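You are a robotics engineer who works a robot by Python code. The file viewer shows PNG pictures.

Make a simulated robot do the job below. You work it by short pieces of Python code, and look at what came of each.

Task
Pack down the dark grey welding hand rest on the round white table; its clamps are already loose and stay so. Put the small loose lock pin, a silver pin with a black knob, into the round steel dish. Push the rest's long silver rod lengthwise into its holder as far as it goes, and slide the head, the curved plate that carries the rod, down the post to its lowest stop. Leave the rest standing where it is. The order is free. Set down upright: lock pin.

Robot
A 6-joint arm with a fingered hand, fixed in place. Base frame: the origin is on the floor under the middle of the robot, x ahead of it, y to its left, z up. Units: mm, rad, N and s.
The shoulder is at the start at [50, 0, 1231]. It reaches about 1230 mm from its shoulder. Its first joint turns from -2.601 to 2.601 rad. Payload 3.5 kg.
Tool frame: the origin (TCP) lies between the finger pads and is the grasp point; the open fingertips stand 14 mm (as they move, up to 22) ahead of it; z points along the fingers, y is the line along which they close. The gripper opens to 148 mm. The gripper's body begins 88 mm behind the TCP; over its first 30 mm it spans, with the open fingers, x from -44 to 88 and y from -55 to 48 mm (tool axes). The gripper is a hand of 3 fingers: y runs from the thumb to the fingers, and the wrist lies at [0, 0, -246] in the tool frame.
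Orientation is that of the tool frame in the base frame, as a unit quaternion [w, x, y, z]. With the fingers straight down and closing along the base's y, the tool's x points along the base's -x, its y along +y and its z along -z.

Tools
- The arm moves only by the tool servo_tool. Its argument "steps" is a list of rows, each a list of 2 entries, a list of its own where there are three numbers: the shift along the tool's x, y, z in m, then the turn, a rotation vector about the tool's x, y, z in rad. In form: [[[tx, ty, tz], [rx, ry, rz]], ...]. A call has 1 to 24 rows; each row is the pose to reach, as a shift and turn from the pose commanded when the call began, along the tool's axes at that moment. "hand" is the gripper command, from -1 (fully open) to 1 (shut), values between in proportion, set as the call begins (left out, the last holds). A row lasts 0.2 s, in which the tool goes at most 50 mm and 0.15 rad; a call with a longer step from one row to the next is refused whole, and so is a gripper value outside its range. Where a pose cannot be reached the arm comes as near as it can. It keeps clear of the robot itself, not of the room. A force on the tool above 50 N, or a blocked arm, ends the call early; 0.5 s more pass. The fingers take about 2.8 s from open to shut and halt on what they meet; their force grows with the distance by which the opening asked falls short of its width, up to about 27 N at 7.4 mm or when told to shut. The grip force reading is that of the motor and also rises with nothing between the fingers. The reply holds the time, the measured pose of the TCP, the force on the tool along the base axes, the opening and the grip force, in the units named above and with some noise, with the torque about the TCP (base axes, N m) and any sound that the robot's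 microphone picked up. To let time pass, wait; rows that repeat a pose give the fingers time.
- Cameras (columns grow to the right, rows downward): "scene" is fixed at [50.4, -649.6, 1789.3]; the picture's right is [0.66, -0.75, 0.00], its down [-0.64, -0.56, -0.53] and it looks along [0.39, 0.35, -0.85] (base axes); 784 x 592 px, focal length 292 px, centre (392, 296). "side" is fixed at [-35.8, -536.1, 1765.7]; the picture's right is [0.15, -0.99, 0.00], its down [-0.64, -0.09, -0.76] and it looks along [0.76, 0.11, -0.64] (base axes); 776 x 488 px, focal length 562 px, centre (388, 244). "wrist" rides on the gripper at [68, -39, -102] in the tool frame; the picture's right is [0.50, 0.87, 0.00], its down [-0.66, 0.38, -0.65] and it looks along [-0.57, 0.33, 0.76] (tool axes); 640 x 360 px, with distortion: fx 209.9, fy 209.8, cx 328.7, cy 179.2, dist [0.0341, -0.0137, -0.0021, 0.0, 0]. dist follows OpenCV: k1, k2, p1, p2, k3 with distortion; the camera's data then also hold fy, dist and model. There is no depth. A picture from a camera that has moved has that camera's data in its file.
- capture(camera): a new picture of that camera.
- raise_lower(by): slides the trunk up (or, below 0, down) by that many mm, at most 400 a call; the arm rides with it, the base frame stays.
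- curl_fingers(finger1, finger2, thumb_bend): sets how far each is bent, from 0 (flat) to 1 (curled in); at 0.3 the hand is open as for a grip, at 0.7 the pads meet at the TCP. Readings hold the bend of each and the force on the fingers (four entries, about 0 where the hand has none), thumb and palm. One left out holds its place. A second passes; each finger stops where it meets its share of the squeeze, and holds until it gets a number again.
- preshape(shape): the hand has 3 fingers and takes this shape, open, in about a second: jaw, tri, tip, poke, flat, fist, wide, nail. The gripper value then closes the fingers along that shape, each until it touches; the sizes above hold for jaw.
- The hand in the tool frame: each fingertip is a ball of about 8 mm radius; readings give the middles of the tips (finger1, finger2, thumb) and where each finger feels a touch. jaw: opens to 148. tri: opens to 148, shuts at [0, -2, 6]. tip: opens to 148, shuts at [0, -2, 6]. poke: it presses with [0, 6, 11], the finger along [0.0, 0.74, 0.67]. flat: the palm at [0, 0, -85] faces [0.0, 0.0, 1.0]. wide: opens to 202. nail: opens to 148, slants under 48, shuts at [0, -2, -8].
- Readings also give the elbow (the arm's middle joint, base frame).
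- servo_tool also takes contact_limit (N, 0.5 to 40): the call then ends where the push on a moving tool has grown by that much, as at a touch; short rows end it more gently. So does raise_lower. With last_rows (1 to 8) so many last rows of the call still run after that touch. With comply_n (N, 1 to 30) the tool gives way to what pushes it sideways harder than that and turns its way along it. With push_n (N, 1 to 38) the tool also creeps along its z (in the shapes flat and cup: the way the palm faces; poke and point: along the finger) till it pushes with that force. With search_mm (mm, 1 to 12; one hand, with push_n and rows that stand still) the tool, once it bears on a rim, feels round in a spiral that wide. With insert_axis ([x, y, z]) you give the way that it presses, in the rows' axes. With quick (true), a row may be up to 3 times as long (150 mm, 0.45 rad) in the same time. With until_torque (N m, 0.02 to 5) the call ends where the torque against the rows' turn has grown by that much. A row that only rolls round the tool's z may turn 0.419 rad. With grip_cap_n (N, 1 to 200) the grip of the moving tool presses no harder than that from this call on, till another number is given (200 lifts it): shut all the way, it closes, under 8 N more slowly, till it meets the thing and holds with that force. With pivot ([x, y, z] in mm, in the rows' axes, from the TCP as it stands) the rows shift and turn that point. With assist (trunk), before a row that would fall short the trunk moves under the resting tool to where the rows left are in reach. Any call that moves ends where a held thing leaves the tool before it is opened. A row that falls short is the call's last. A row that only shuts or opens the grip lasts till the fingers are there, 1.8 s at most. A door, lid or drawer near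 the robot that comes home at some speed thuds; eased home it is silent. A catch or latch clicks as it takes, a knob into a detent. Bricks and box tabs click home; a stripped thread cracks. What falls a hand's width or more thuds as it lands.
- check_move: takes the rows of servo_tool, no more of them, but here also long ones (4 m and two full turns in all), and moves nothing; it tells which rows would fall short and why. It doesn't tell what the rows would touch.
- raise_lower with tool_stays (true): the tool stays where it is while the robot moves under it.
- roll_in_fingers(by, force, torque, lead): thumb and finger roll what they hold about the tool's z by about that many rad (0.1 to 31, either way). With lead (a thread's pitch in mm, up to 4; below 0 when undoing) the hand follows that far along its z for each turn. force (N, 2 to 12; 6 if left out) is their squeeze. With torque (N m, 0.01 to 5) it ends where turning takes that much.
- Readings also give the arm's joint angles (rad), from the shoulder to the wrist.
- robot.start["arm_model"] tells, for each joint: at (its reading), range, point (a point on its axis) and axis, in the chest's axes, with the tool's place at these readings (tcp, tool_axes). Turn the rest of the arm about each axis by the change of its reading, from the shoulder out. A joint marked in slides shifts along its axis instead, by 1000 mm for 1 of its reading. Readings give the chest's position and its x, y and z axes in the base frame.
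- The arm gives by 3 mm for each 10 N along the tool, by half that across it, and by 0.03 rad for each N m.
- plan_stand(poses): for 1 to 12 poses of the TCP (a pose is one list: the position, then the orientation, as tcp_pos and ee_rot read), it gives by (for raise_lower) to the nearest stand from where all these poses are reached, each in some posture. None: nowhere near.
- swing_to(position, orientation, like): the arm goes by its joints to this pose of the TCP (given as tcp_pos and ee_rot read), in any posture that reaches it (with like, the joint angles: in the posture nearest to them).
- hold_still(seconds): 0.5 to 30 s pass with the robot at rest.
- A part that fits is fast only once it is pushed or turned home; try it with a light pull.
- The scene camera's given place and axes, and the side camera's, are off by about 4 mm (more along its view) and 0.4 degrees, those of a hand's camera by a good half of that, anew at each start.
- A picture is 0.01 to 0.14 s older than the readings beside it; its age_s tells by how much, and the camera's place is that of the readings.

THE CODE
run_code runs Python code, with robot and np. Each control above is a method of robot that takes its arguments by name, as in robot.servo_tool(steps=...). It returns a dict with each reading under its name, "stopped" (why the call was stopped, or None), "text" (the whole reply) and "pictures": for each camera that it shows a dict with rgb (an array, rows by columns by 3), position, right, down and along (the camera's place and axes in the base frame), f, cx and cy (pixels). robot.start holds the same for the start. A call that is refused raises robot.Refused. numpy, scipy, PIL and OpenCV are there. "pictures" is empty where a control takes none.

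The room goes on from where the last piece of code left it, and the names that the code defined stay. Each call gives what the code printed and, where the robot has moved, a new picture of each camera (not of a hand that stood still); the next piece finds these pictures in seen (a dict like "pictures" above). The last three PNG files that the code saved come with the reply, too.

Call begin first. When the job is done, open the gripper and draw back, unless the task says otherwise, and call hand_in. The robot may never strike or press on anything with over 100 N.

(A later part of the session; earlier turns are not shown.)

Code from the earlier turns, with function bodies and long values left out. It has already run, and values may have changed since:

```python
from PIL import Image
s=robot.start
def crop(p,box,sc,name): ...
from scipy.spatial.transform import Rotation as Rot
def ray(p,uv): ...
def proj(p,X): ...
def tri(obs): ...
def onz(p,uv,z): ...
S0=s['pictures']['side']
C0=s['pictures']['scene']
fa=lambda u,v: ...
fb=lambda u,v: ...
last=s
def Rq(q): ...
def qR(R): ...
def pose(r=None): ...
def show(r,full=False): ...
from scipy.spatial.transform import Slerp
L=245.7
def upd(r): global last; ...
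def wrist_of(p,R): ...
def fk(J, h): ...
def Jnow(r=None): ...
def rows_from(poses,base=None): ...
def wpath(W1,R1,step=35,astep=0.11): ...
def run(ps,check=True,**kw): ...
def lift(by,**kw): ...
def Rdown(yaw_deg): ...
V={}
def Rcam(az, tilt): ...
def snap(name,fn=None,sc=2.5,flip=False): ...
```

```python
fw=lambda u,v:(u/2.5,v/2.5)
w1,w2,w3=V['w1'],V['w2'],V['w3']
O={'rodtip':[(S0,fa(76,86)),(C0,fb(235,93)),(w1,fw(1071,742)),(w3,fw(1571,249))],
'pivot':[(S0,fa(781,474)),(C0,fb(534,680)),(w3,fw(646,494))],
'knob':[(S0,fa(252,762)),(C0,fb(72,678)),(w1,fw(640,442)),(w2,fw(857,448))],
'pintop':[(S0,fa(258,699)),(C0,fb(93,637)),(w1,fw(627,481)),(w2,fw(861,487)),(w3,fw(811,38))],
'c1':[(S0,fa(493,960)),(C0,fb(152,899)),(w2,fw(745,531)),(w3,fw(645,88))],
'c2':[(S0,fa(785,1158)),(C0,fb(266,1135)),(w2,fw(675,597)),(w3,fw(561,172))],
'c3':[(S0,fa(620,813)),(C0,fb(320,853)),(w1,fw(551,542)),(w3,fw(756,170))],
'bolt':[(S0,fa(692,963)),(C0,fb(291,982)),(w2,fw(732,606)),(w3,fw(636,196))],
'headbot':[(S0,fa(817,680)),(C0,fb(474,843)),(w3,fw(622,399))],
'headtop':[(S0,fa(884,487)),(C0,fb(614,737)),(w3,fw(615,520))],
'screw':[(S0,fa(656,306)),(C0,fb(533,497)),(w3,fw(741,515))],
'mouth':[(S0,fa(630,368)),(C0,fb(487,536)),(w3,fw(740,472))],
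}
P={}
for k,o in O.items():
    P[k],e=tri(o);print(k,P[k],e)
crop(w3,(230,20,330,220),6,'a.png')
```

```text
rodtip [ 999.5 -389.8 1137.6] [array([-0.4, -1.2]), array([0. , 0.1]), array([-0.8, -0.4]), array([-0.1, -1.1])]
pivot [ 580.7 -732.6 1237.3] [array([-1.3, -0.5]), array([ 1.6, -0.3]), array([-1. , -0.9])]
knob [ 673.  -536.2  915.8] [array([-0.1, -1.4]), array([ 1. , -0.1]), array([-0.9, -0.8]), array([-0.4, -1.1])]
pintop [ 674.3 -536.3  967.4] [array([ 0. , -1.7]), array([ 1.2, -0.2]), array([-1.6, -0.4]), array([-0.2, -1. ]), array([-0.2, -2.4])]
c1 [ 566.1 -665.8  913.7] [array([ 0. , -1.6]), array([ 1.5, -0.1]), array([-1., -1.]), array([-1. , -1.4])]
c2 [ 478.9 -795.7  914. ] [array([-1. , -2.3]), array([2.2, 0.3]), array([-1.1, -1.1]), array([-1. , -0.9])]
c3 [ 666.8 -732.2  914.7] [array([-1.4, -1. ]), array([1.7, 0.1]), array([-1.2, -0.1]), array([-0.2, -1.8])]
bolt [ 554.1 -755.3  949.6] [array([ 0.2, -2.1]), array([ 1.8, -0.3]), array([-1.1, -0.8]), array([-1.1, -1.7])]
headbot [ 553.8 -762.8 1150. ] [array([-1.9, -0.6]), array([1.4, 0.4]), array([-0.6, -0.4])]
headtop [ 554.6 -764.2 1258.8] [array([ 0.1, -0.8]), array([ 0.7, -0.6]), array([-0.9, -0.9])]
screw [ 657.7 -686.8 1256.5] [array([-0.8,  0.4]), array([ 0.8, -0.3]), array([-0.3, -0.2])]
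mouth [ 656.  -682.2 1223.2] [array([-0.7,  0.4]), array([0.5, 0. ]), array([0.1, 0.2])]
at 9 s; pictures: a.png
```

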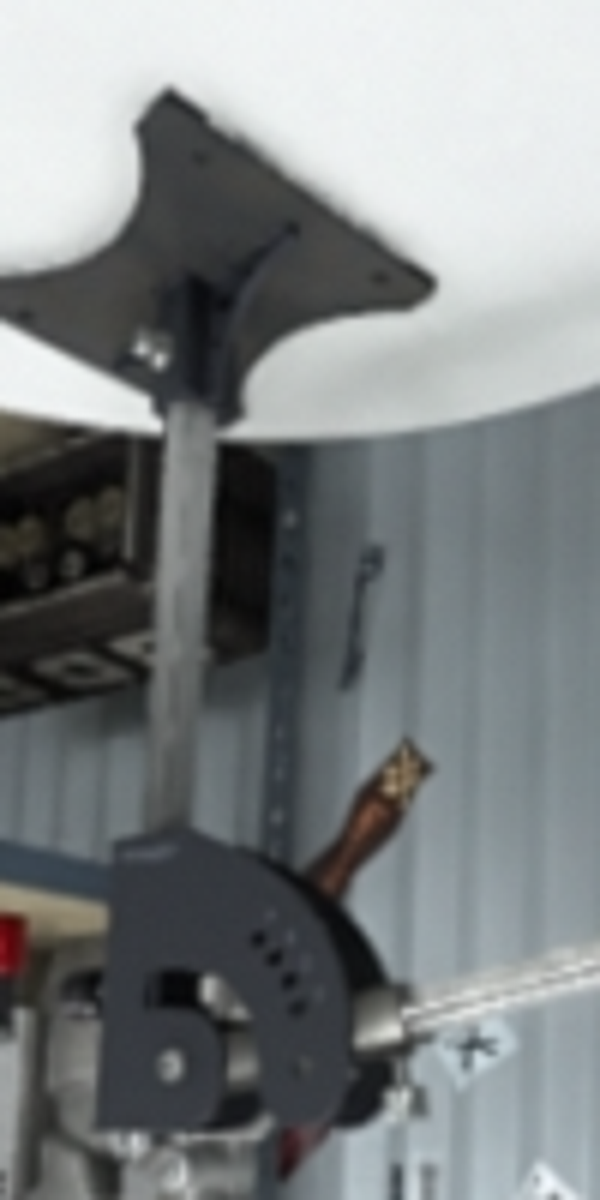

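```python
from scipy.optimize import least_squares
fc=lambda u,v:(270+u/5,300+v/5)
def fitcirc(obs,x0):
    def res(x):
        out=[]
        for p,uv in obs:
            X=onz(p,uv,x[2]);out.append(np.hypot(X[0]-x[0],X[1]-x[1])-x[3])
        return out
    r=least_squares(res,x0);return r.x,np.abs(r.fun).max()
rim=[(S0,fc(*a)) for a in [(102,520),(345,316),(549,490),(310,695),(200,358),(480,365),(450,660),(160,645)]]+[(w2,fw(*a)) for a in [(610,139),(752,280),(660,371),(530,175),(700,182),(560,325),(725,345)]]+[(w1,fw(*a)) for a in [(336,90),(630,200),(548,291),(375,195),(570,62)]]
print('rim',fitcirc(rim,[540,-385,950,75]))
flo=[(S0,fc(*a)) for a in [(150,555),(340,398),(518,530),(220,435),(460,432)]]+[(w2,fw(*a)) for a in [(625,152),(551,220),(740,265),(668,337),(590,305),(705,195)]]+[(w1,fw(*a)) for a in [(395,95),(460,17),(622,185),(560,256)]]
print('floor',fitcirc(flo,[540,-385,915,60]))
tab=[(S0,a) for a in [(259,450),(435,291),(652,470),(300,347),(560,327),(620,388)]]+[(w2,fw(*a)) for a in [(271,265),(600,12),(1036,370),(730,635),(950,570),(900,125),(350,90)]]+[(w3,fw(*a)) for a in [(110,0),(300,113),(700,233),(900,170),(1045,0)]]+[(w1,fw(*a)) for a in [(841,330),(580,590),(760,535),(150,445),(0,305)]]
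print('table',fitcirc(tab,[540,-585,910,300]))
r=upd(robot.preshape(shape='tip'));show(r,True)
```

```text
rim (array([ 505.6, -369.2,  950. ,   75. ]), np.float64(4.474454669272575))
floor (array([ 506. , -369.8,  922. ,   62.3]), np.float64(4.437069362728629))
table (array([ 514.8, -564.8,  912.9,  321.8]), np.float64(9.680022889239126))
time_s: 10.0
tcp_pos: [640.6, -382.1, 1243.5]
ee_rot: [0.315, 0.743, 0.574, -0.135]
ft_force: [0.2, 0.5, 0.0]
wrist_torque: [0.03, 0.0, 0.01]
grip_width: 147.9
gripper_force: 0.2
shape: tip
bend: [0.3, 0.3, 0.3]
finger forces: [0.0, 0.0, 0.0, 0.1, 0.0, 0.0]
fingertips: [[70.4, 41.4, 6.2], [-70.9, 41.1, 6.1], [0.1, -81.6, 6.2]]
joint angles: [0.394, 0.0, 0.058, 0.099, -0.59, -1.171, -0.016]
elbow: [509.1, -191.5, 1433.0]
trunk travel left (down, up): [-946.0, 24.0]
chest position: [0.9, -0.4, 1431.4]
chest axes: [[1.0, 0.0, 0.0], [0.0, 1.0, 0.0], [0.0, 0.0, 1.0]]
at 10 s; pictures: scene, wrist, side
```

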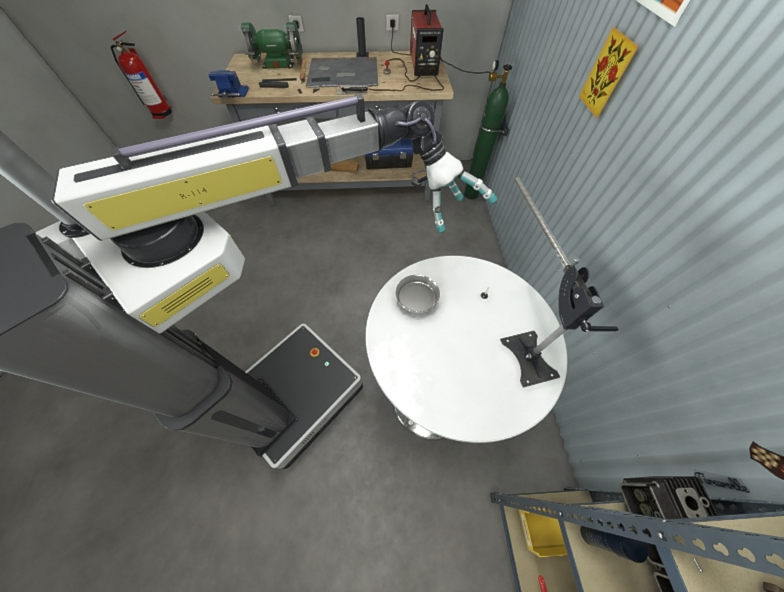

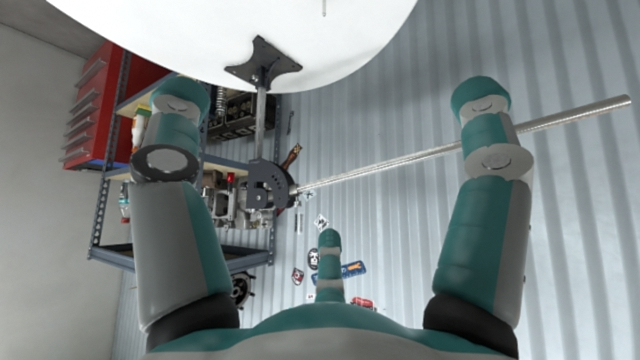

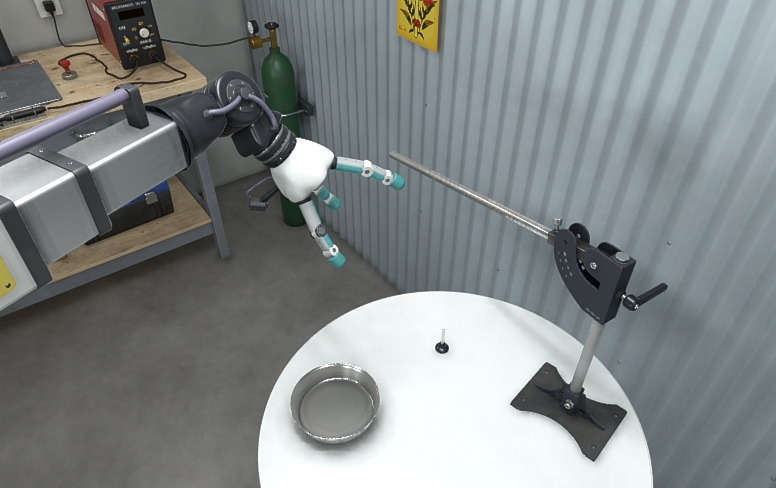

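```python
r=run(wpath([600,-470],Rcam(-45,0)))
snap('w4')
lift(-160)
snap('w5','a.png')
```

```text
t 12.1 tcp [600.9, -469.9, 1186.7] q [0.002, 0.609, 0.793, 0.001] F [-0.1, -0.5, 0.7] T [-0.01, 0.02, 0.0] w 147.9 gf 0.1 J [0.709, 0.0, 0.12, 0.162, 0.003, -1.566, -0.97] chest 1430.9 stop None
t 14.2 tcp [601.4, -470.2, 1025.6] q [0.002, 0.61, 0.792, 0.001] F [0.2, 0.8, -0.7] T [0.01, -0.02, 0.0] w 147.9 gf 0.0 J [0.709, 0.0, 0.12, 0.162, 0.003, -1.564, -0.969] chest 1268.7 stop None
at 14 s; pictures: scene, wrist, side, a.png
```

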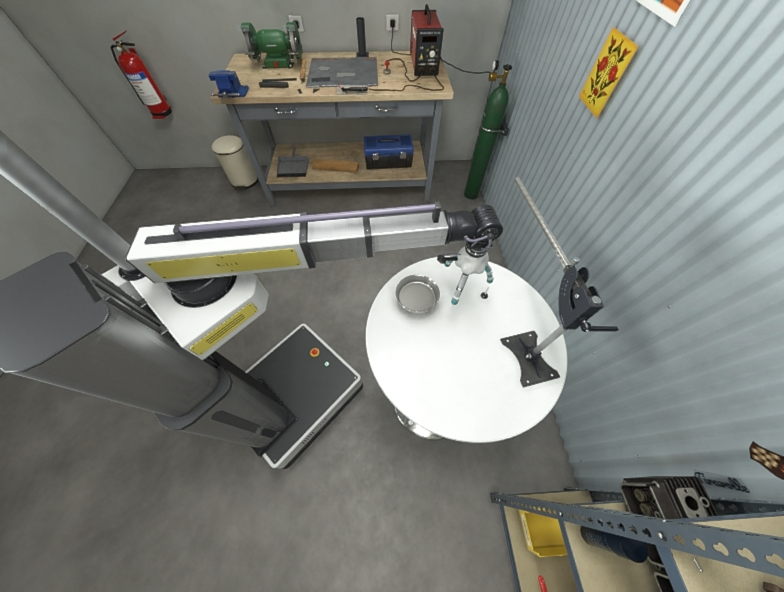

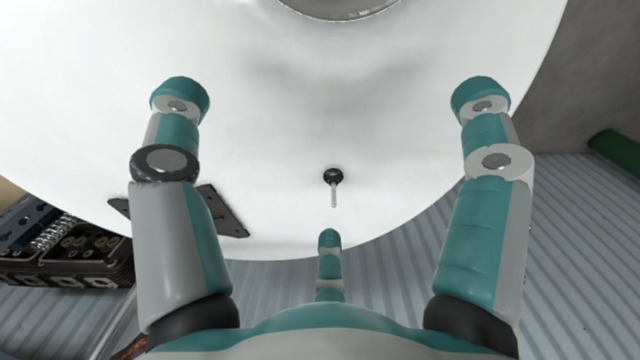

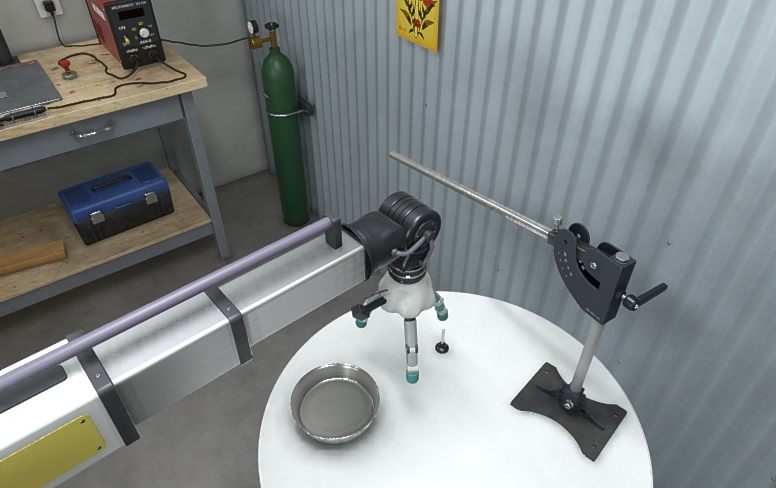

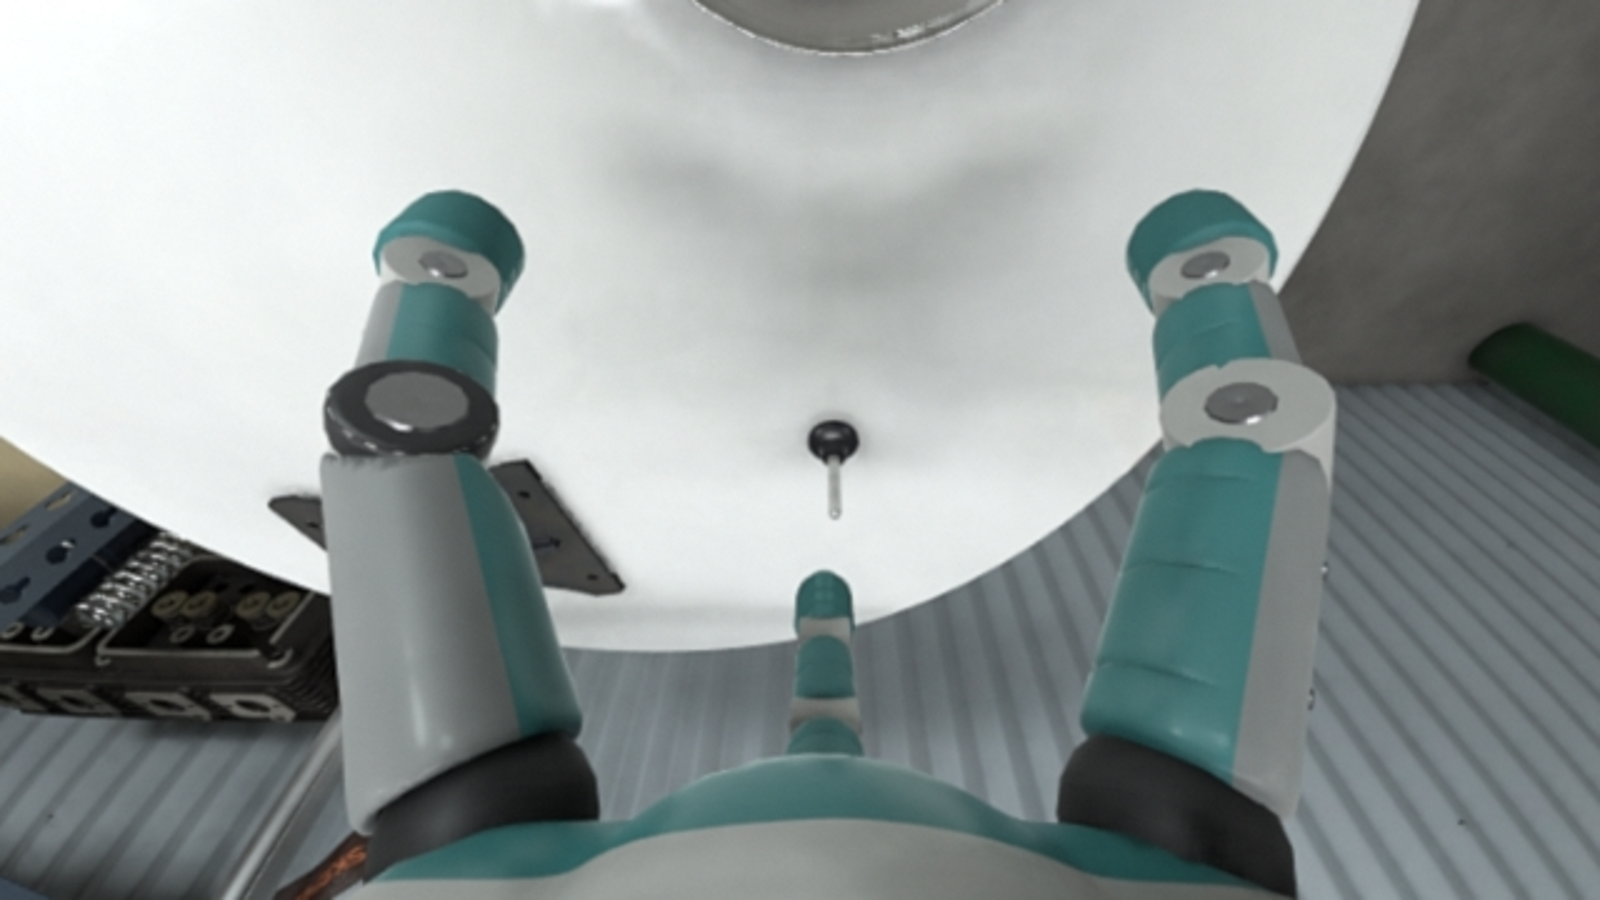

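```python
r=run(wpath([665,-528],Rcam(-10,0)))
snap('w6')
r=run(wpath([665,-528],Rcam(-85,0)))
snap('w7')
r=run(wpath([673,-536],Rcam(-45,0)))
snap('w8')
def zoomrow(items,fn,half=30,sc=6):
    ims=[];orgs=[]
    for p,X in items:
        u,v=proj(p,X);u=int(round(u));v=int(round(v))
        im=Image.fromarray(p['rgb']).crop((u-half,v-half,u+half,v+half)).resize((2*half*sc,2*half*sc),Image.BICUBIC)
        ims.append(np.array(im));orgs.append((u-half,v-half))
    Image.fromarray(np.hstack(ims)).save(fn);print('origins',orgs,'tile',2*half*sc,'scale',sc)
    return lambda i,u,v:(orgs[i][0]+(u-i*2*half*sc)/sc,orgs[i][1]+v/sc)
zf=zoomrow([(V[k],[673,-536,940]) for k in ['w5','w6','w7','w8']],'a.png',half=32,sc=6)
```

```text
t 15.9 tcp [664.8, -528.2, 1025.5] q [0.0, 0.341, 0.94, 0.003] F [-0.4, 1.4, 0.0] T [0.01, 0.02, -0.02] w 147.9 gf 0.0 J [0.712, 0.0, 0.166, 0.206, 0.005, -1.574, -1.587] chest 1270.1 stop None
t 18.6 tcp [665.0, -528.4, 1025.4] q [0.001, 0.844, 0.536, -0.001] F [0.4, 0.0, 0.4] T [-0.03, 0.0, 0.02] w 147.9 gf 0.0 J [0.709, 0.0, 0.166, 0.204, -0.005, -1.569, -0.269] chest 1270.1 stop None
t 20.5 tcp [673.0, -535.8, 1025.5] q [0.003, 0.606, 0.796, -0.001] F [-0.3, -0.9, -0.2] T [0.03, 0.01, -0.03] w 147.9 gf 0.0 J [0.71, 0.0, 0.171, 0.208, -0.002, -1.566, -0.979] chest 1270.1 stop None
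origins [(302, 155), (289, 88), (304, 87), (296, 78)] tile 384 scale 6
at 20 s; pictures: scene, wrist, side, a.png
```

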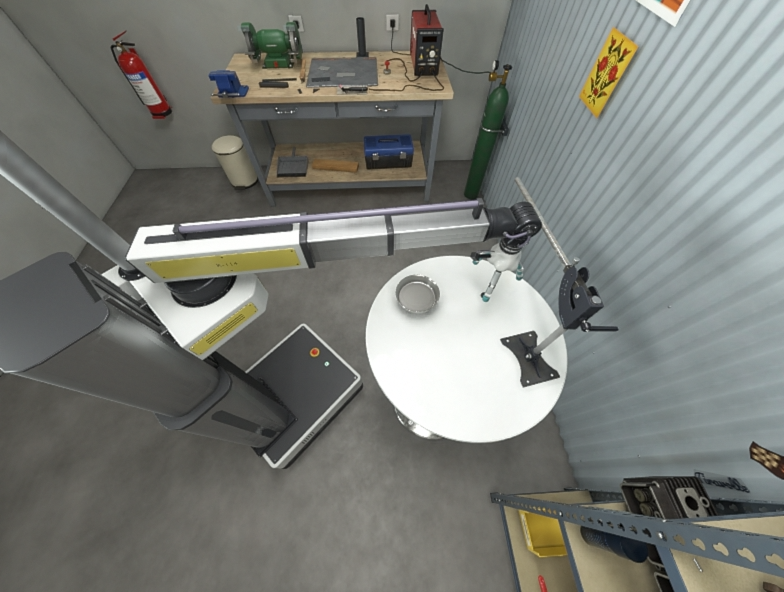

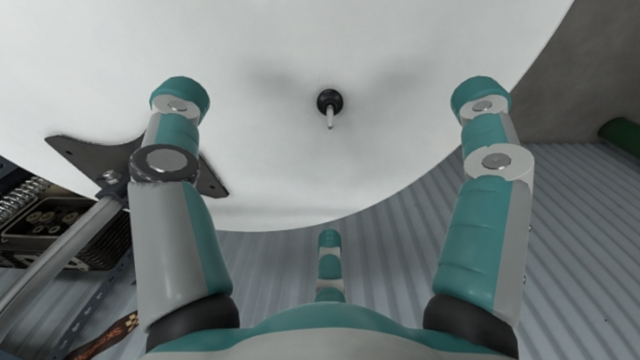

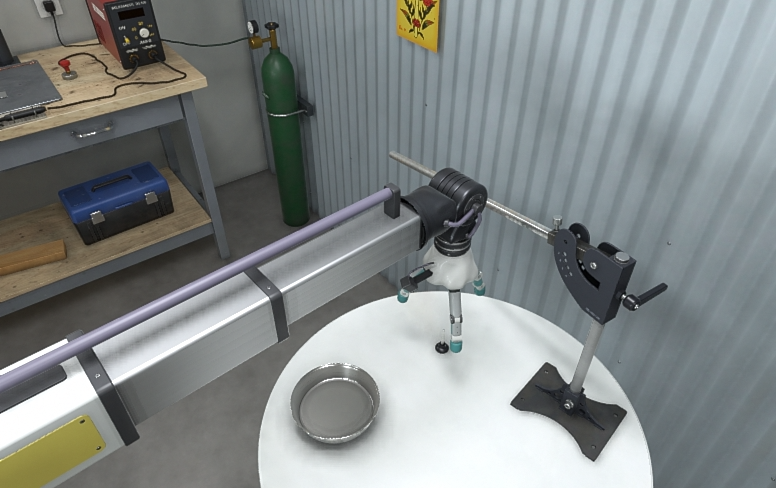

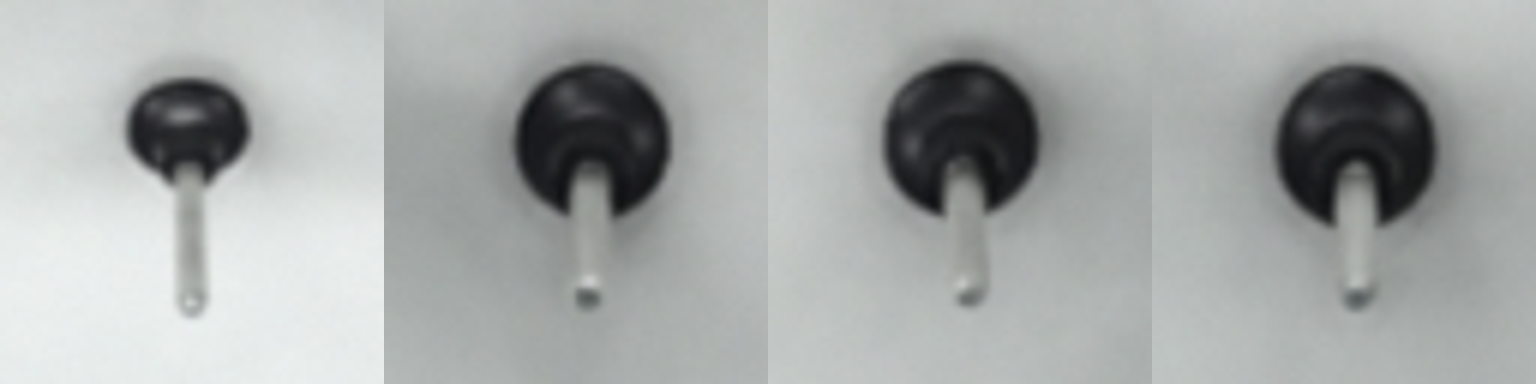

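```python
ks=['w5','w6','w7','w8']
def zz(i,u,v):
    a=zf(i,u,v);return (a[0]-0.5,a[1]-0.5)
for off in (zf,zz):
    print('knob',tri([(V[k],off(i,*a)) for i,(k,a) in enumerate(zip(ks,[(188,128),(593,141),(961,138),(1356,146)]))]))
    print('top',tri([(V[k],off(i,*a)) for i,(k,a) in enumerate(zip(ks,[(192,304),(588,295),(969,293),(1357,296)]))]))
    print('neck',tri([(V[k],off(i,*a)) for i,(k,a) in enumerate(zip(ks,[(189,168),(591,173),(963,170),(1356,175)]))]))
p,R=pose()
print([proj(V['w8'],p+R@np.array(t)) for t in last['fingertips']])
r=upd(robot.servo_tool(steps=[[[0,0,0],[0,0,0]]]*2,hand=0.55));show(r,True)
snap('w9','a.png')
p,R=pose()
print([proj(V['w9'],p+R@np.array(t))*2.5 for t in last['fingertips']])
```

```text
knob (array([ 673. , -534.5,  922.1]), [array([0.8, 0.2]), array([-0.9,  0.7]), array([-0.1, -0. ]), array([-0.6, -1.4])])
top (array([ 673. , -534.8,  972.1]), [array([1.1, 0.7]), array([-1.4,  0.6]), array([ 0.2, -0.3]), array([-0.8, -2. ])])
neck (array([ 672.9, -534.5,  934.6]), [array([0.8, 0.1]), array([-0.8,  0.7]), array([-0.2,  0.1]), array([-0.6, -1.2])])
knob (array([ 672.6, -534.8,  921.1]), [array([0.9, 0.1]), array([-0.8,  0.5]), array([0. , 0.3]), array([-0.6, -1.4])])
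top (array([ 672.8, -535.1,  971.3]), [array([1.2, 0.6]), array([-1.3,  0.3]), array([0.2, 0. ]), array([-0.9, -2. ])])
neck (array([ 672.5, -534.8,  933.6]), [array([0.9, 0. ]), array([-0.7,  0.5]), array([-0.1,  0.4]), array([-0.6, -1.1])])
[array([471.6,  94.7]), array([328.6, 236.9]), array([184.8,  93.6])]
time_s: 23.6
tcp_pos: [673.0, -535.8, 1025.4]
ee_rot: [0.003, 0.606, 0.795, -0.002]
ft_force: [-0.3, 0.3, 0.1]
mean force: [-0.02, 0.02, -0.06]
wrist_torque: [-0.03, -0.02, -0.04]
grip_width: 33.1
gripper_force: 0.1
shape: tip
bend: [0.62, 0.62, 0.61]
finger forces: [0.0, 0.0, 0.1, 0.1, 0.0, 0.0]
fingertips: [[20.5, 11.9, 6.1], [-20.3, 12.2, 5.8], [0.3, -24.9, 6.3]]
joint angles: [0.71, 0.0, 0.171, 0.208, -0.002, -1.566, -0.976]
elbow: [596.5, -468.7, 1271.0]
joints allow a turn about the tool's z of: [3.84, -1.92]
trunk travel left (down, up): [-786.0, 184.0]
chest position: [0.1, 0.4, 1270.1]
chest axes: [[1.0, 0.0, 0.0], [0.0, 1.0, 0.0001], [0.0, -0.0001, 1.0]]
[array([907.3, 362.6]), array([822.3, 472.9]), array([729.3, 359.4])]
at 24 s; pictures: scene, wrist, side, a.png
```

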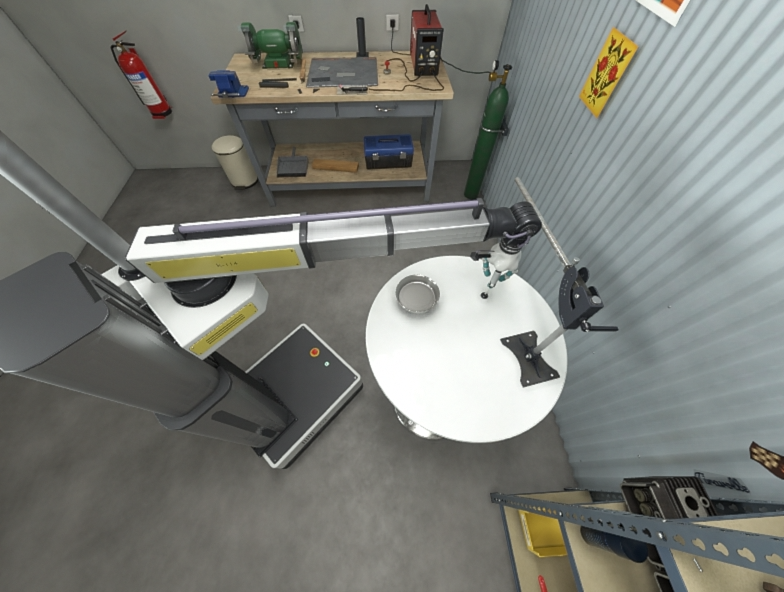

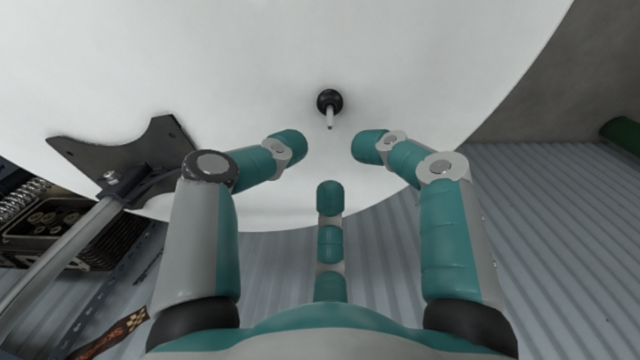

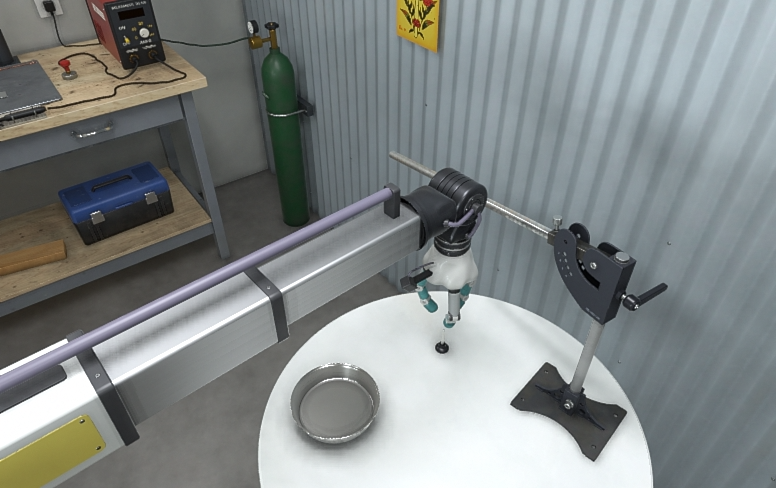

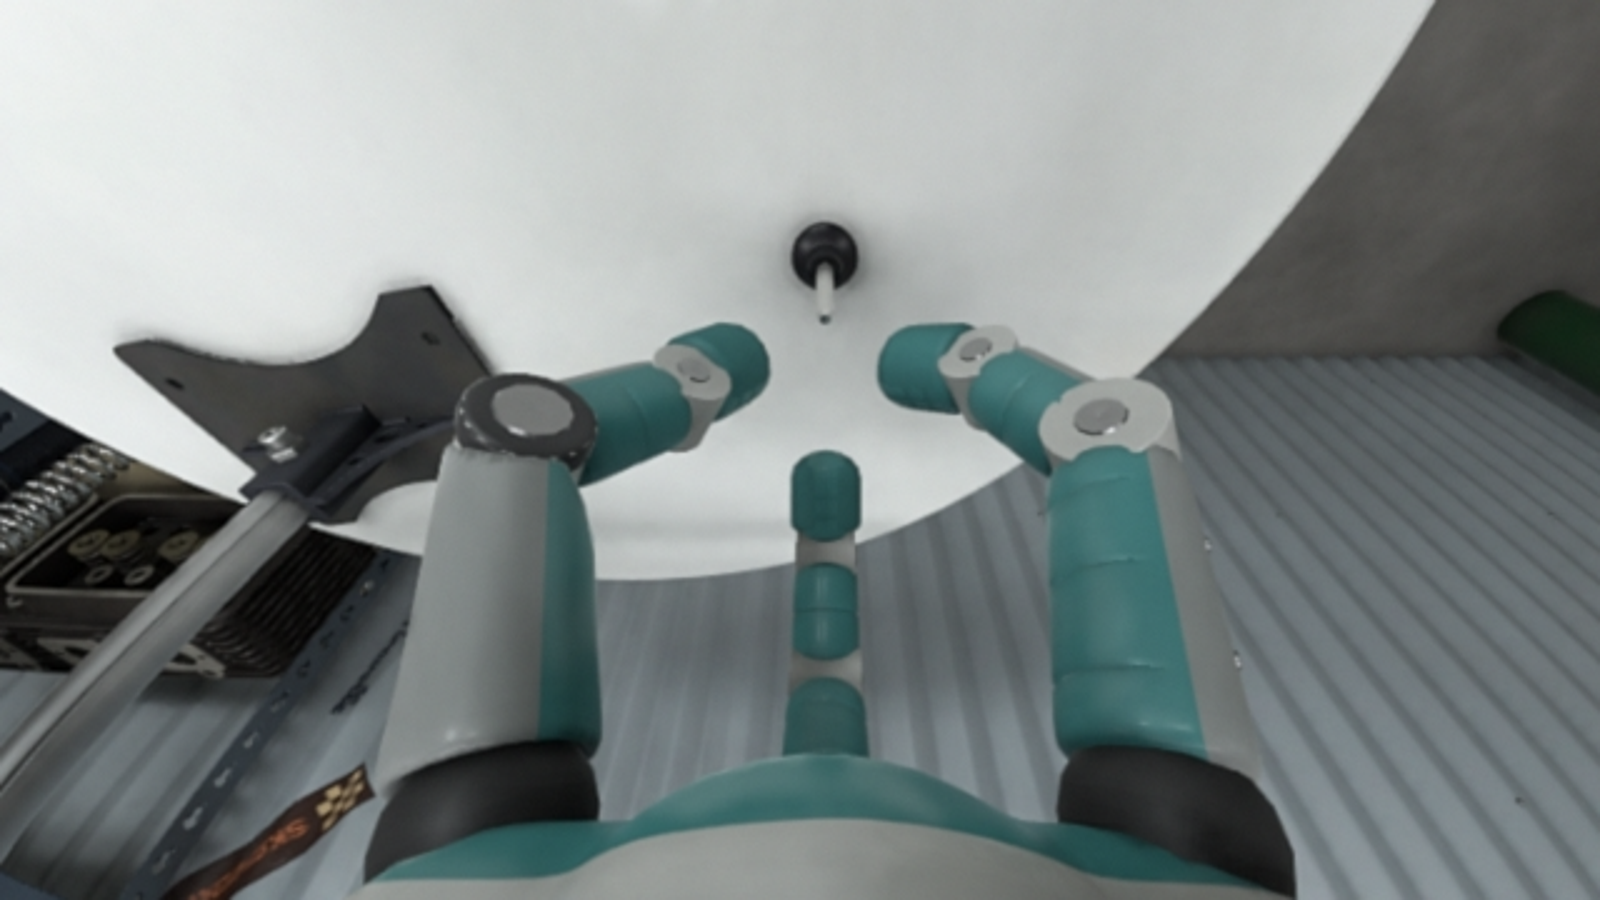

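```python
lift(-45,contact_limit=4)
snap('w10')
lift(-23,contact_limit=4)
snap('w11')
p,R=pose()
zf=zoomrow([(V[k],[673,-535,950]) for k in ['w10','w11']],'a.png',half=60,sc=6)
for i,k in enumerate(['w10','w11']):
    print(proj(V[k],[672.8,-535,971.5]),proj(V[k],[672.8,-535,921.5]))
```

```text
t 26.9 tcp [672.1, -535.4, 979.4] q [0.003, 0.606, 0.795, -0.002] F [-0.2, -0.1, 0.4] T [0.0, 0.0, 0.0] w 33.7 gf 0.0 J [0.71, 0.0, 0.171, 0.208, -0.002, -1.566, -0.976] chest 1226.6 stop None
t 28.9 tcp [672.0, -536.5, 957.6] q [0.003, 0.606, 0.795, -0.002] F [0.2, 0.0, -0.2] T [0.0, -0.01, 0.0] w 33.7 gf 0.0 J [0.71, 0.0, 0.171, 0.208, -0.002, -1.566, -0.977] chest 1202.6 stop None
origins [(270, 81), (270, 99)] tile 720 scale 6
[330.1 158. ] [329.9 122.3]
[329.8 181.8] [329.8 136.5]
at 29 s; pictures: scene, wrist, side, a.png
```

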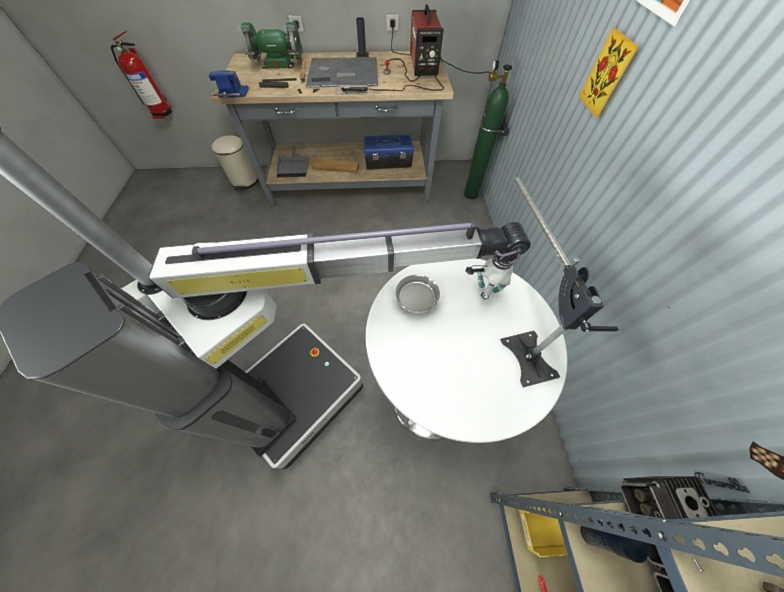

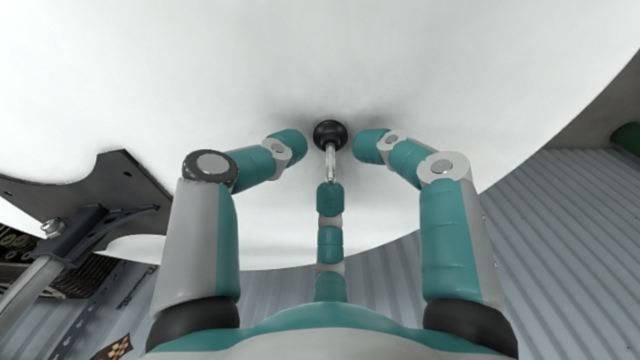

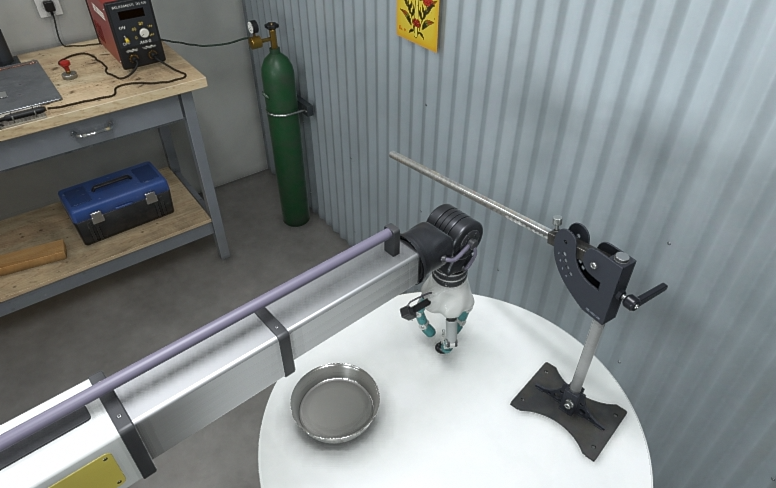

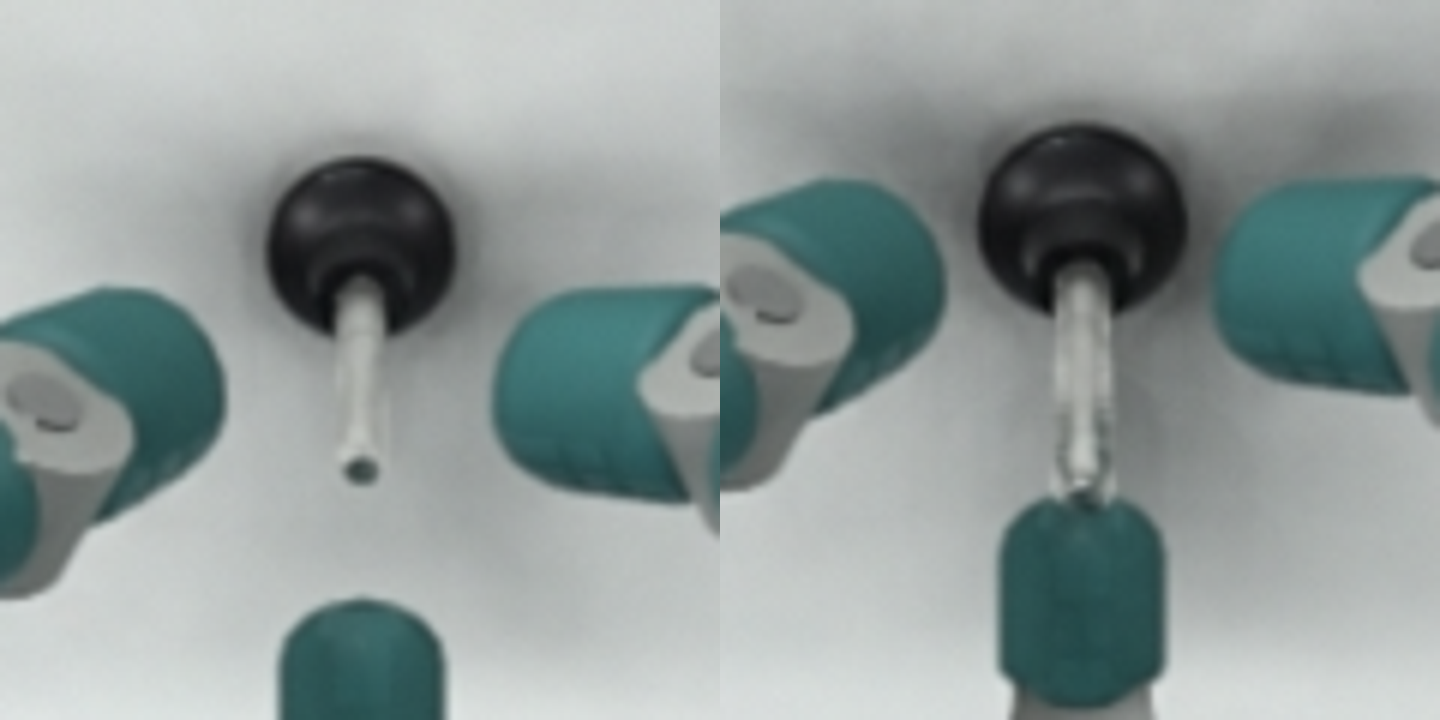

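```python
still=lambda n:[[[0,0,0],[0,0,0]]]*n
r=upd(robot.servo_tool(steps=still(3),hand=0.78));show(r);print(r['fingertips'])
snap('w12')
r=upd(robot.servo_tool(steps=still(8),hand=1.0,grip_cap_n=6));show(r,True)
snap('w13')
zf=zoomrow([(V[k],[673,-535,950]) for k in ['w12','w13']],'a.png',half=60,sc=6)
```

```text
t 30.3 tcp [671.9, -536.5, 957.7] q [0.003, 0.606, 0.795, -0.002] F [0.7, 0.1, 0.2] T [0.02, -0.03, -0.01] w 15.2 gf 0.0 J [0.71, 0.0, 0.171, 0.208, -0.002, -1.566, -0.977] chest 1202.7 stop None
[[14.1, 7.9, 5.5], [-13.6, 7.9, 6.0], [1.0, -16.3, 6.1]]
time_s: 32.5
tcp_pos: [671.9, -536.5, 957.7]
ee_rot: [0.003, 0.606, 0.795, -0.002]
ft_force: [-0.6, 0.4, -0.3]
mean force: [-0.01, 0.03, 0.16]
wrist_torque: [0.02, 0.01, -0.01]
grip_width: 2.4
gripper_force: 6.3
shape: tip
bend: [0.7, 0.7, 0.69]
finger forces: [5.4, 5.6, 0.0, 0.0, 5.0, 0.0]
fingertips: [[7.7, 3.7, 6.6], [-7.0, 3.7, 6.8], [0.4, -8.3, 5.5]]
touch: [[3.2, 2.4, 6.1], [-1.4, 1.4, 5.7], [0.2, -3.2, 4.8]]
joint angles: [0.71, 0.0, 0.171, 0.208, -0.002, -1.566, -0.977]
elbow: [596.5, -468.2, 1205.9]
joints allow a turn about the tool's z of: [3.84, -1.92]
trunk travel left (down, up): [-718.0, 252.0]
chest position: [-0.1, 0.1, 1202.7]
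chest axes: [[1.0, 0.0, 0.0], [0.0, 1.0, 0.0001], [0.0, -0.0001, 1.0]]
origins [(270, 99), (270, 99)] tile 720 scale 6
at 33 s; pictures: scene, wrist, side, a.png
```

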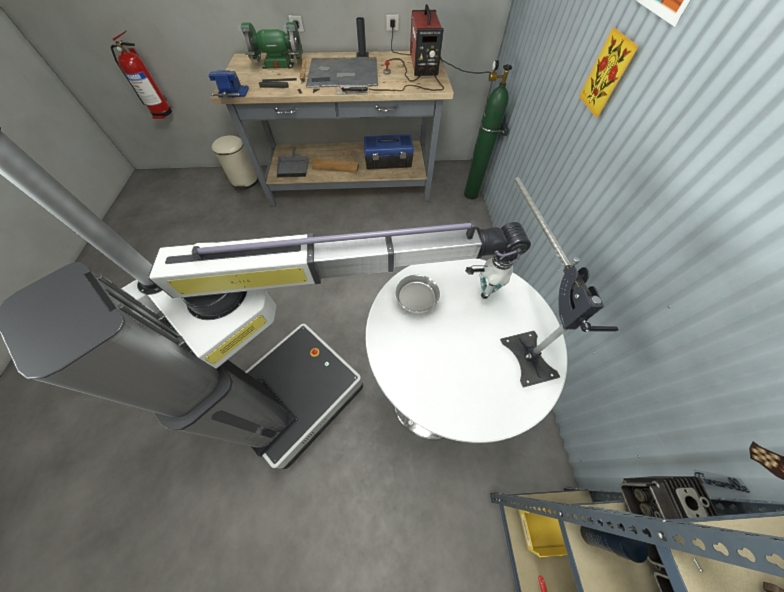

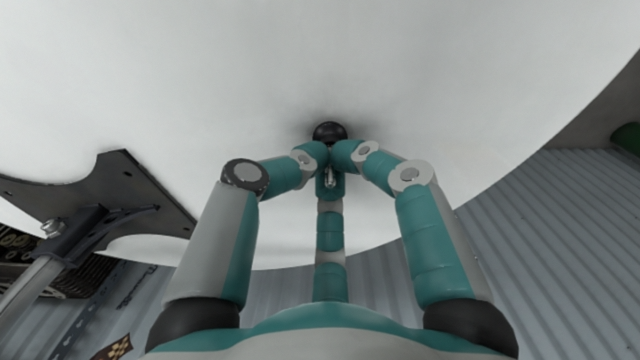

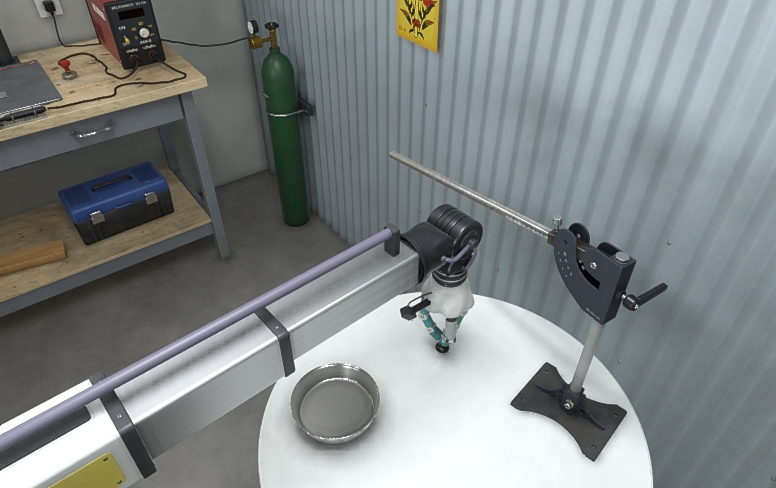

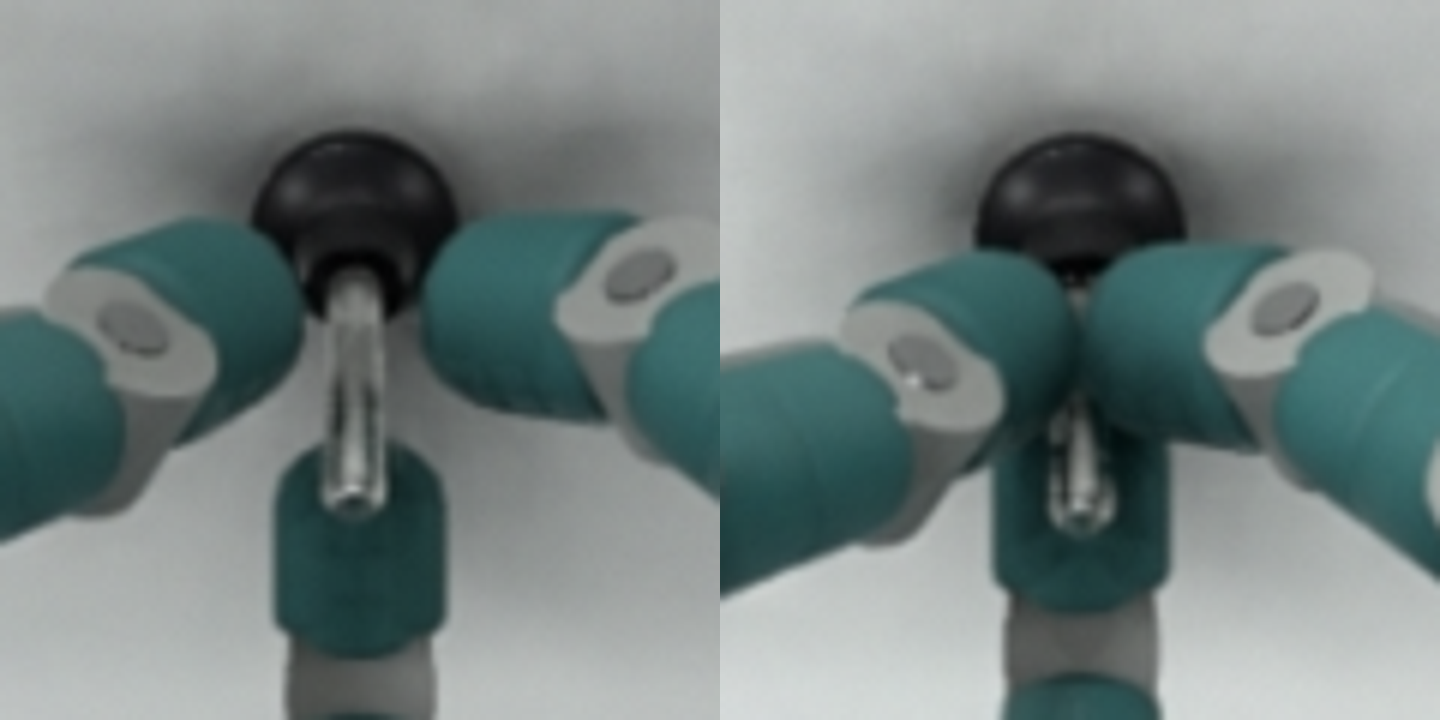

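```python
lift(15,contact_limit=6)
snap('w14')
lift(58)
snap('w15')
p,R=pose()
zf=zoomrow([(V['w14'],[673,-535,965]),(V['w15'],p+R@np.array([0,0,8]))],'a.png',half=60,sc=6)
print(last['finger forces'],last.get('touch'))
```

```text
t 34.0 tcp [672.6, -535.9, 973.3] q [0.003, 0.606, 0.795, -0.002] F [0.1, -0.5, -0.5] T [0.02, -0.01, 0.0] w 2.4 gf 5.6 J [0.71, 0.0, 0.173, 0.208, -0.002, -1.566, -0.977] chest 1218.3 stop None
t 35.3 tcp [672.7, -535.0, 1029.4] q [0.003, 0.606, 0.795, -0.002] F [-0.2, 0.5, -0.4] T [0.01, 0.02, 0.03] w 2.7 gf 5.9 J [0.71, 0.0, 0.171, 0.208, -0.002, -1.566, -0.977] chest 1276.2 stop None
origins [(270, 99), (269, 98)] tile 720 scale 6
[5.4, 5.7, 0.1, 0.0, 5.4, 0.0] [[3.1, 1.6, 6.8], [-2.0, 2.2, 6.1], [-0.3, -3.1, 5.1]]
at 35 s; pictures: scene, wrist, side, a.png
```

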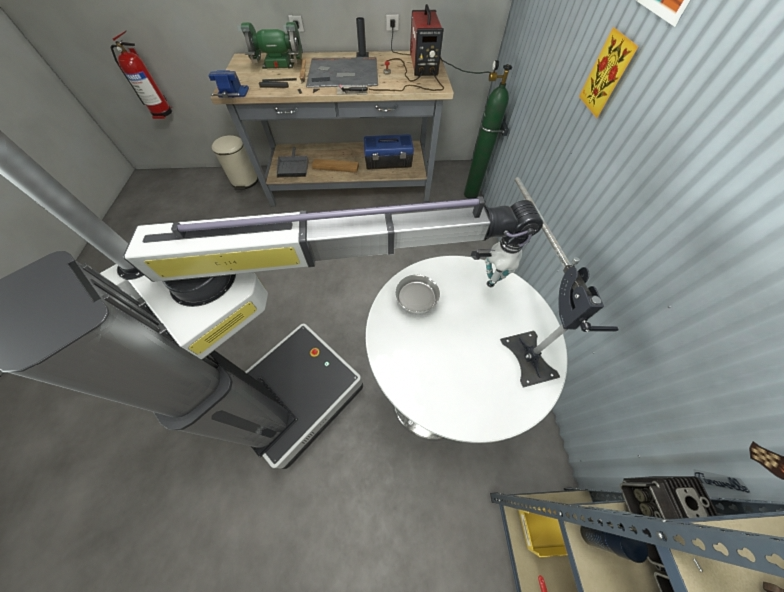

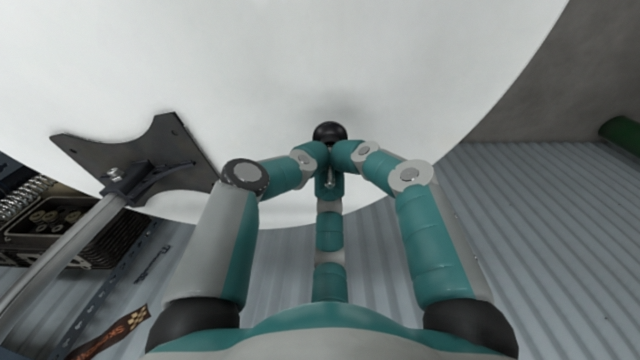

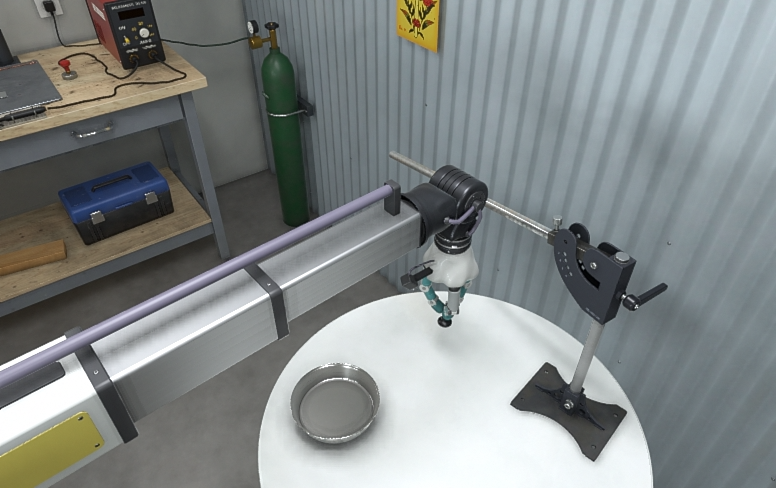

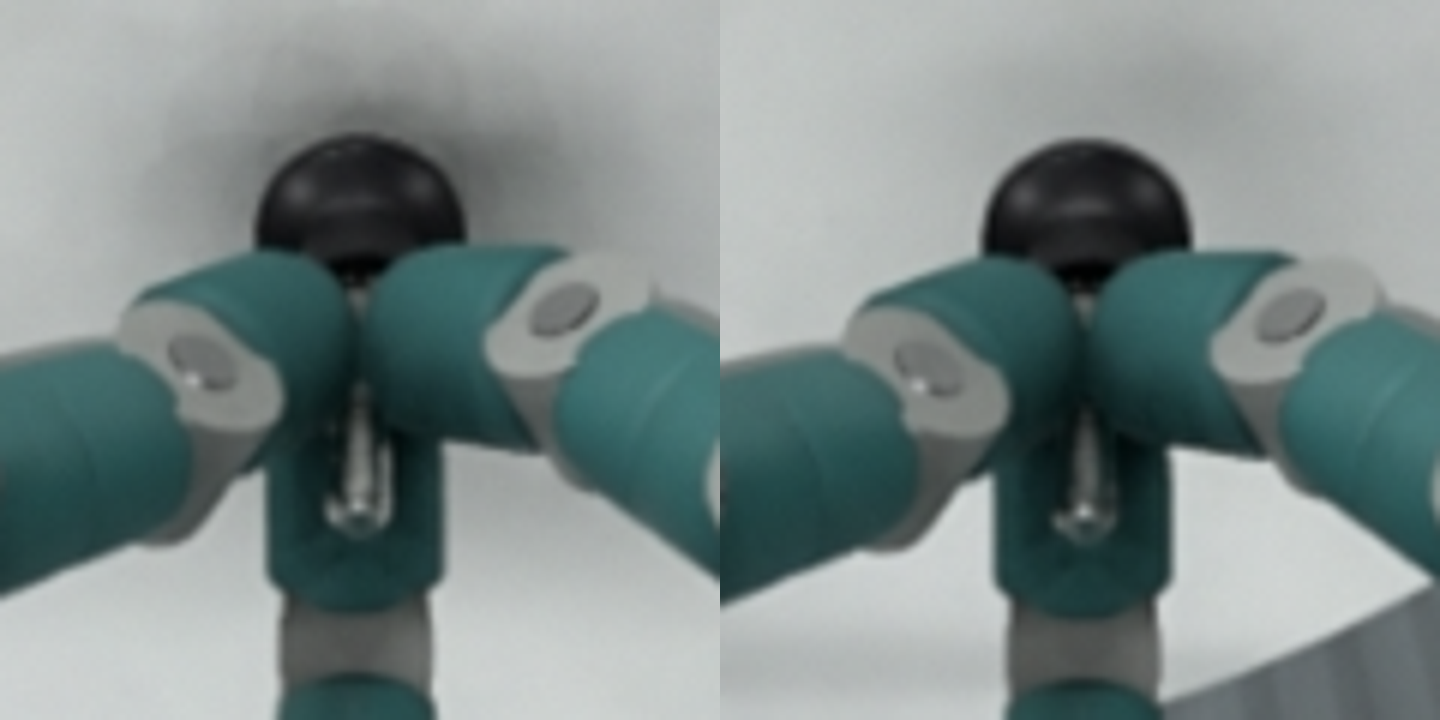

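```python
r=run(wpath([507,-370],Rcam(-45,0),step=18))
snap('w16','a.png')
print(last['finger forces'])
```

```text
t 38.5 tcp [506.6, -369.2, 1030.5] q [-0.005, 0.611, 0.792, 0.001] F [0.6, 0.7, -1.1] T [0.0, 0.01, 0.02] w 3.4 gf 5.7 J [0.681, 0.0, 0.058, 0.093, 0.0, -1.58, -0.939] chest 1275.7 stop None
[5.8, 5.8, 0.2, 0.0, 5.5, 0.1]
at 38 s; pictures: scene, wrist, side, a.png
```

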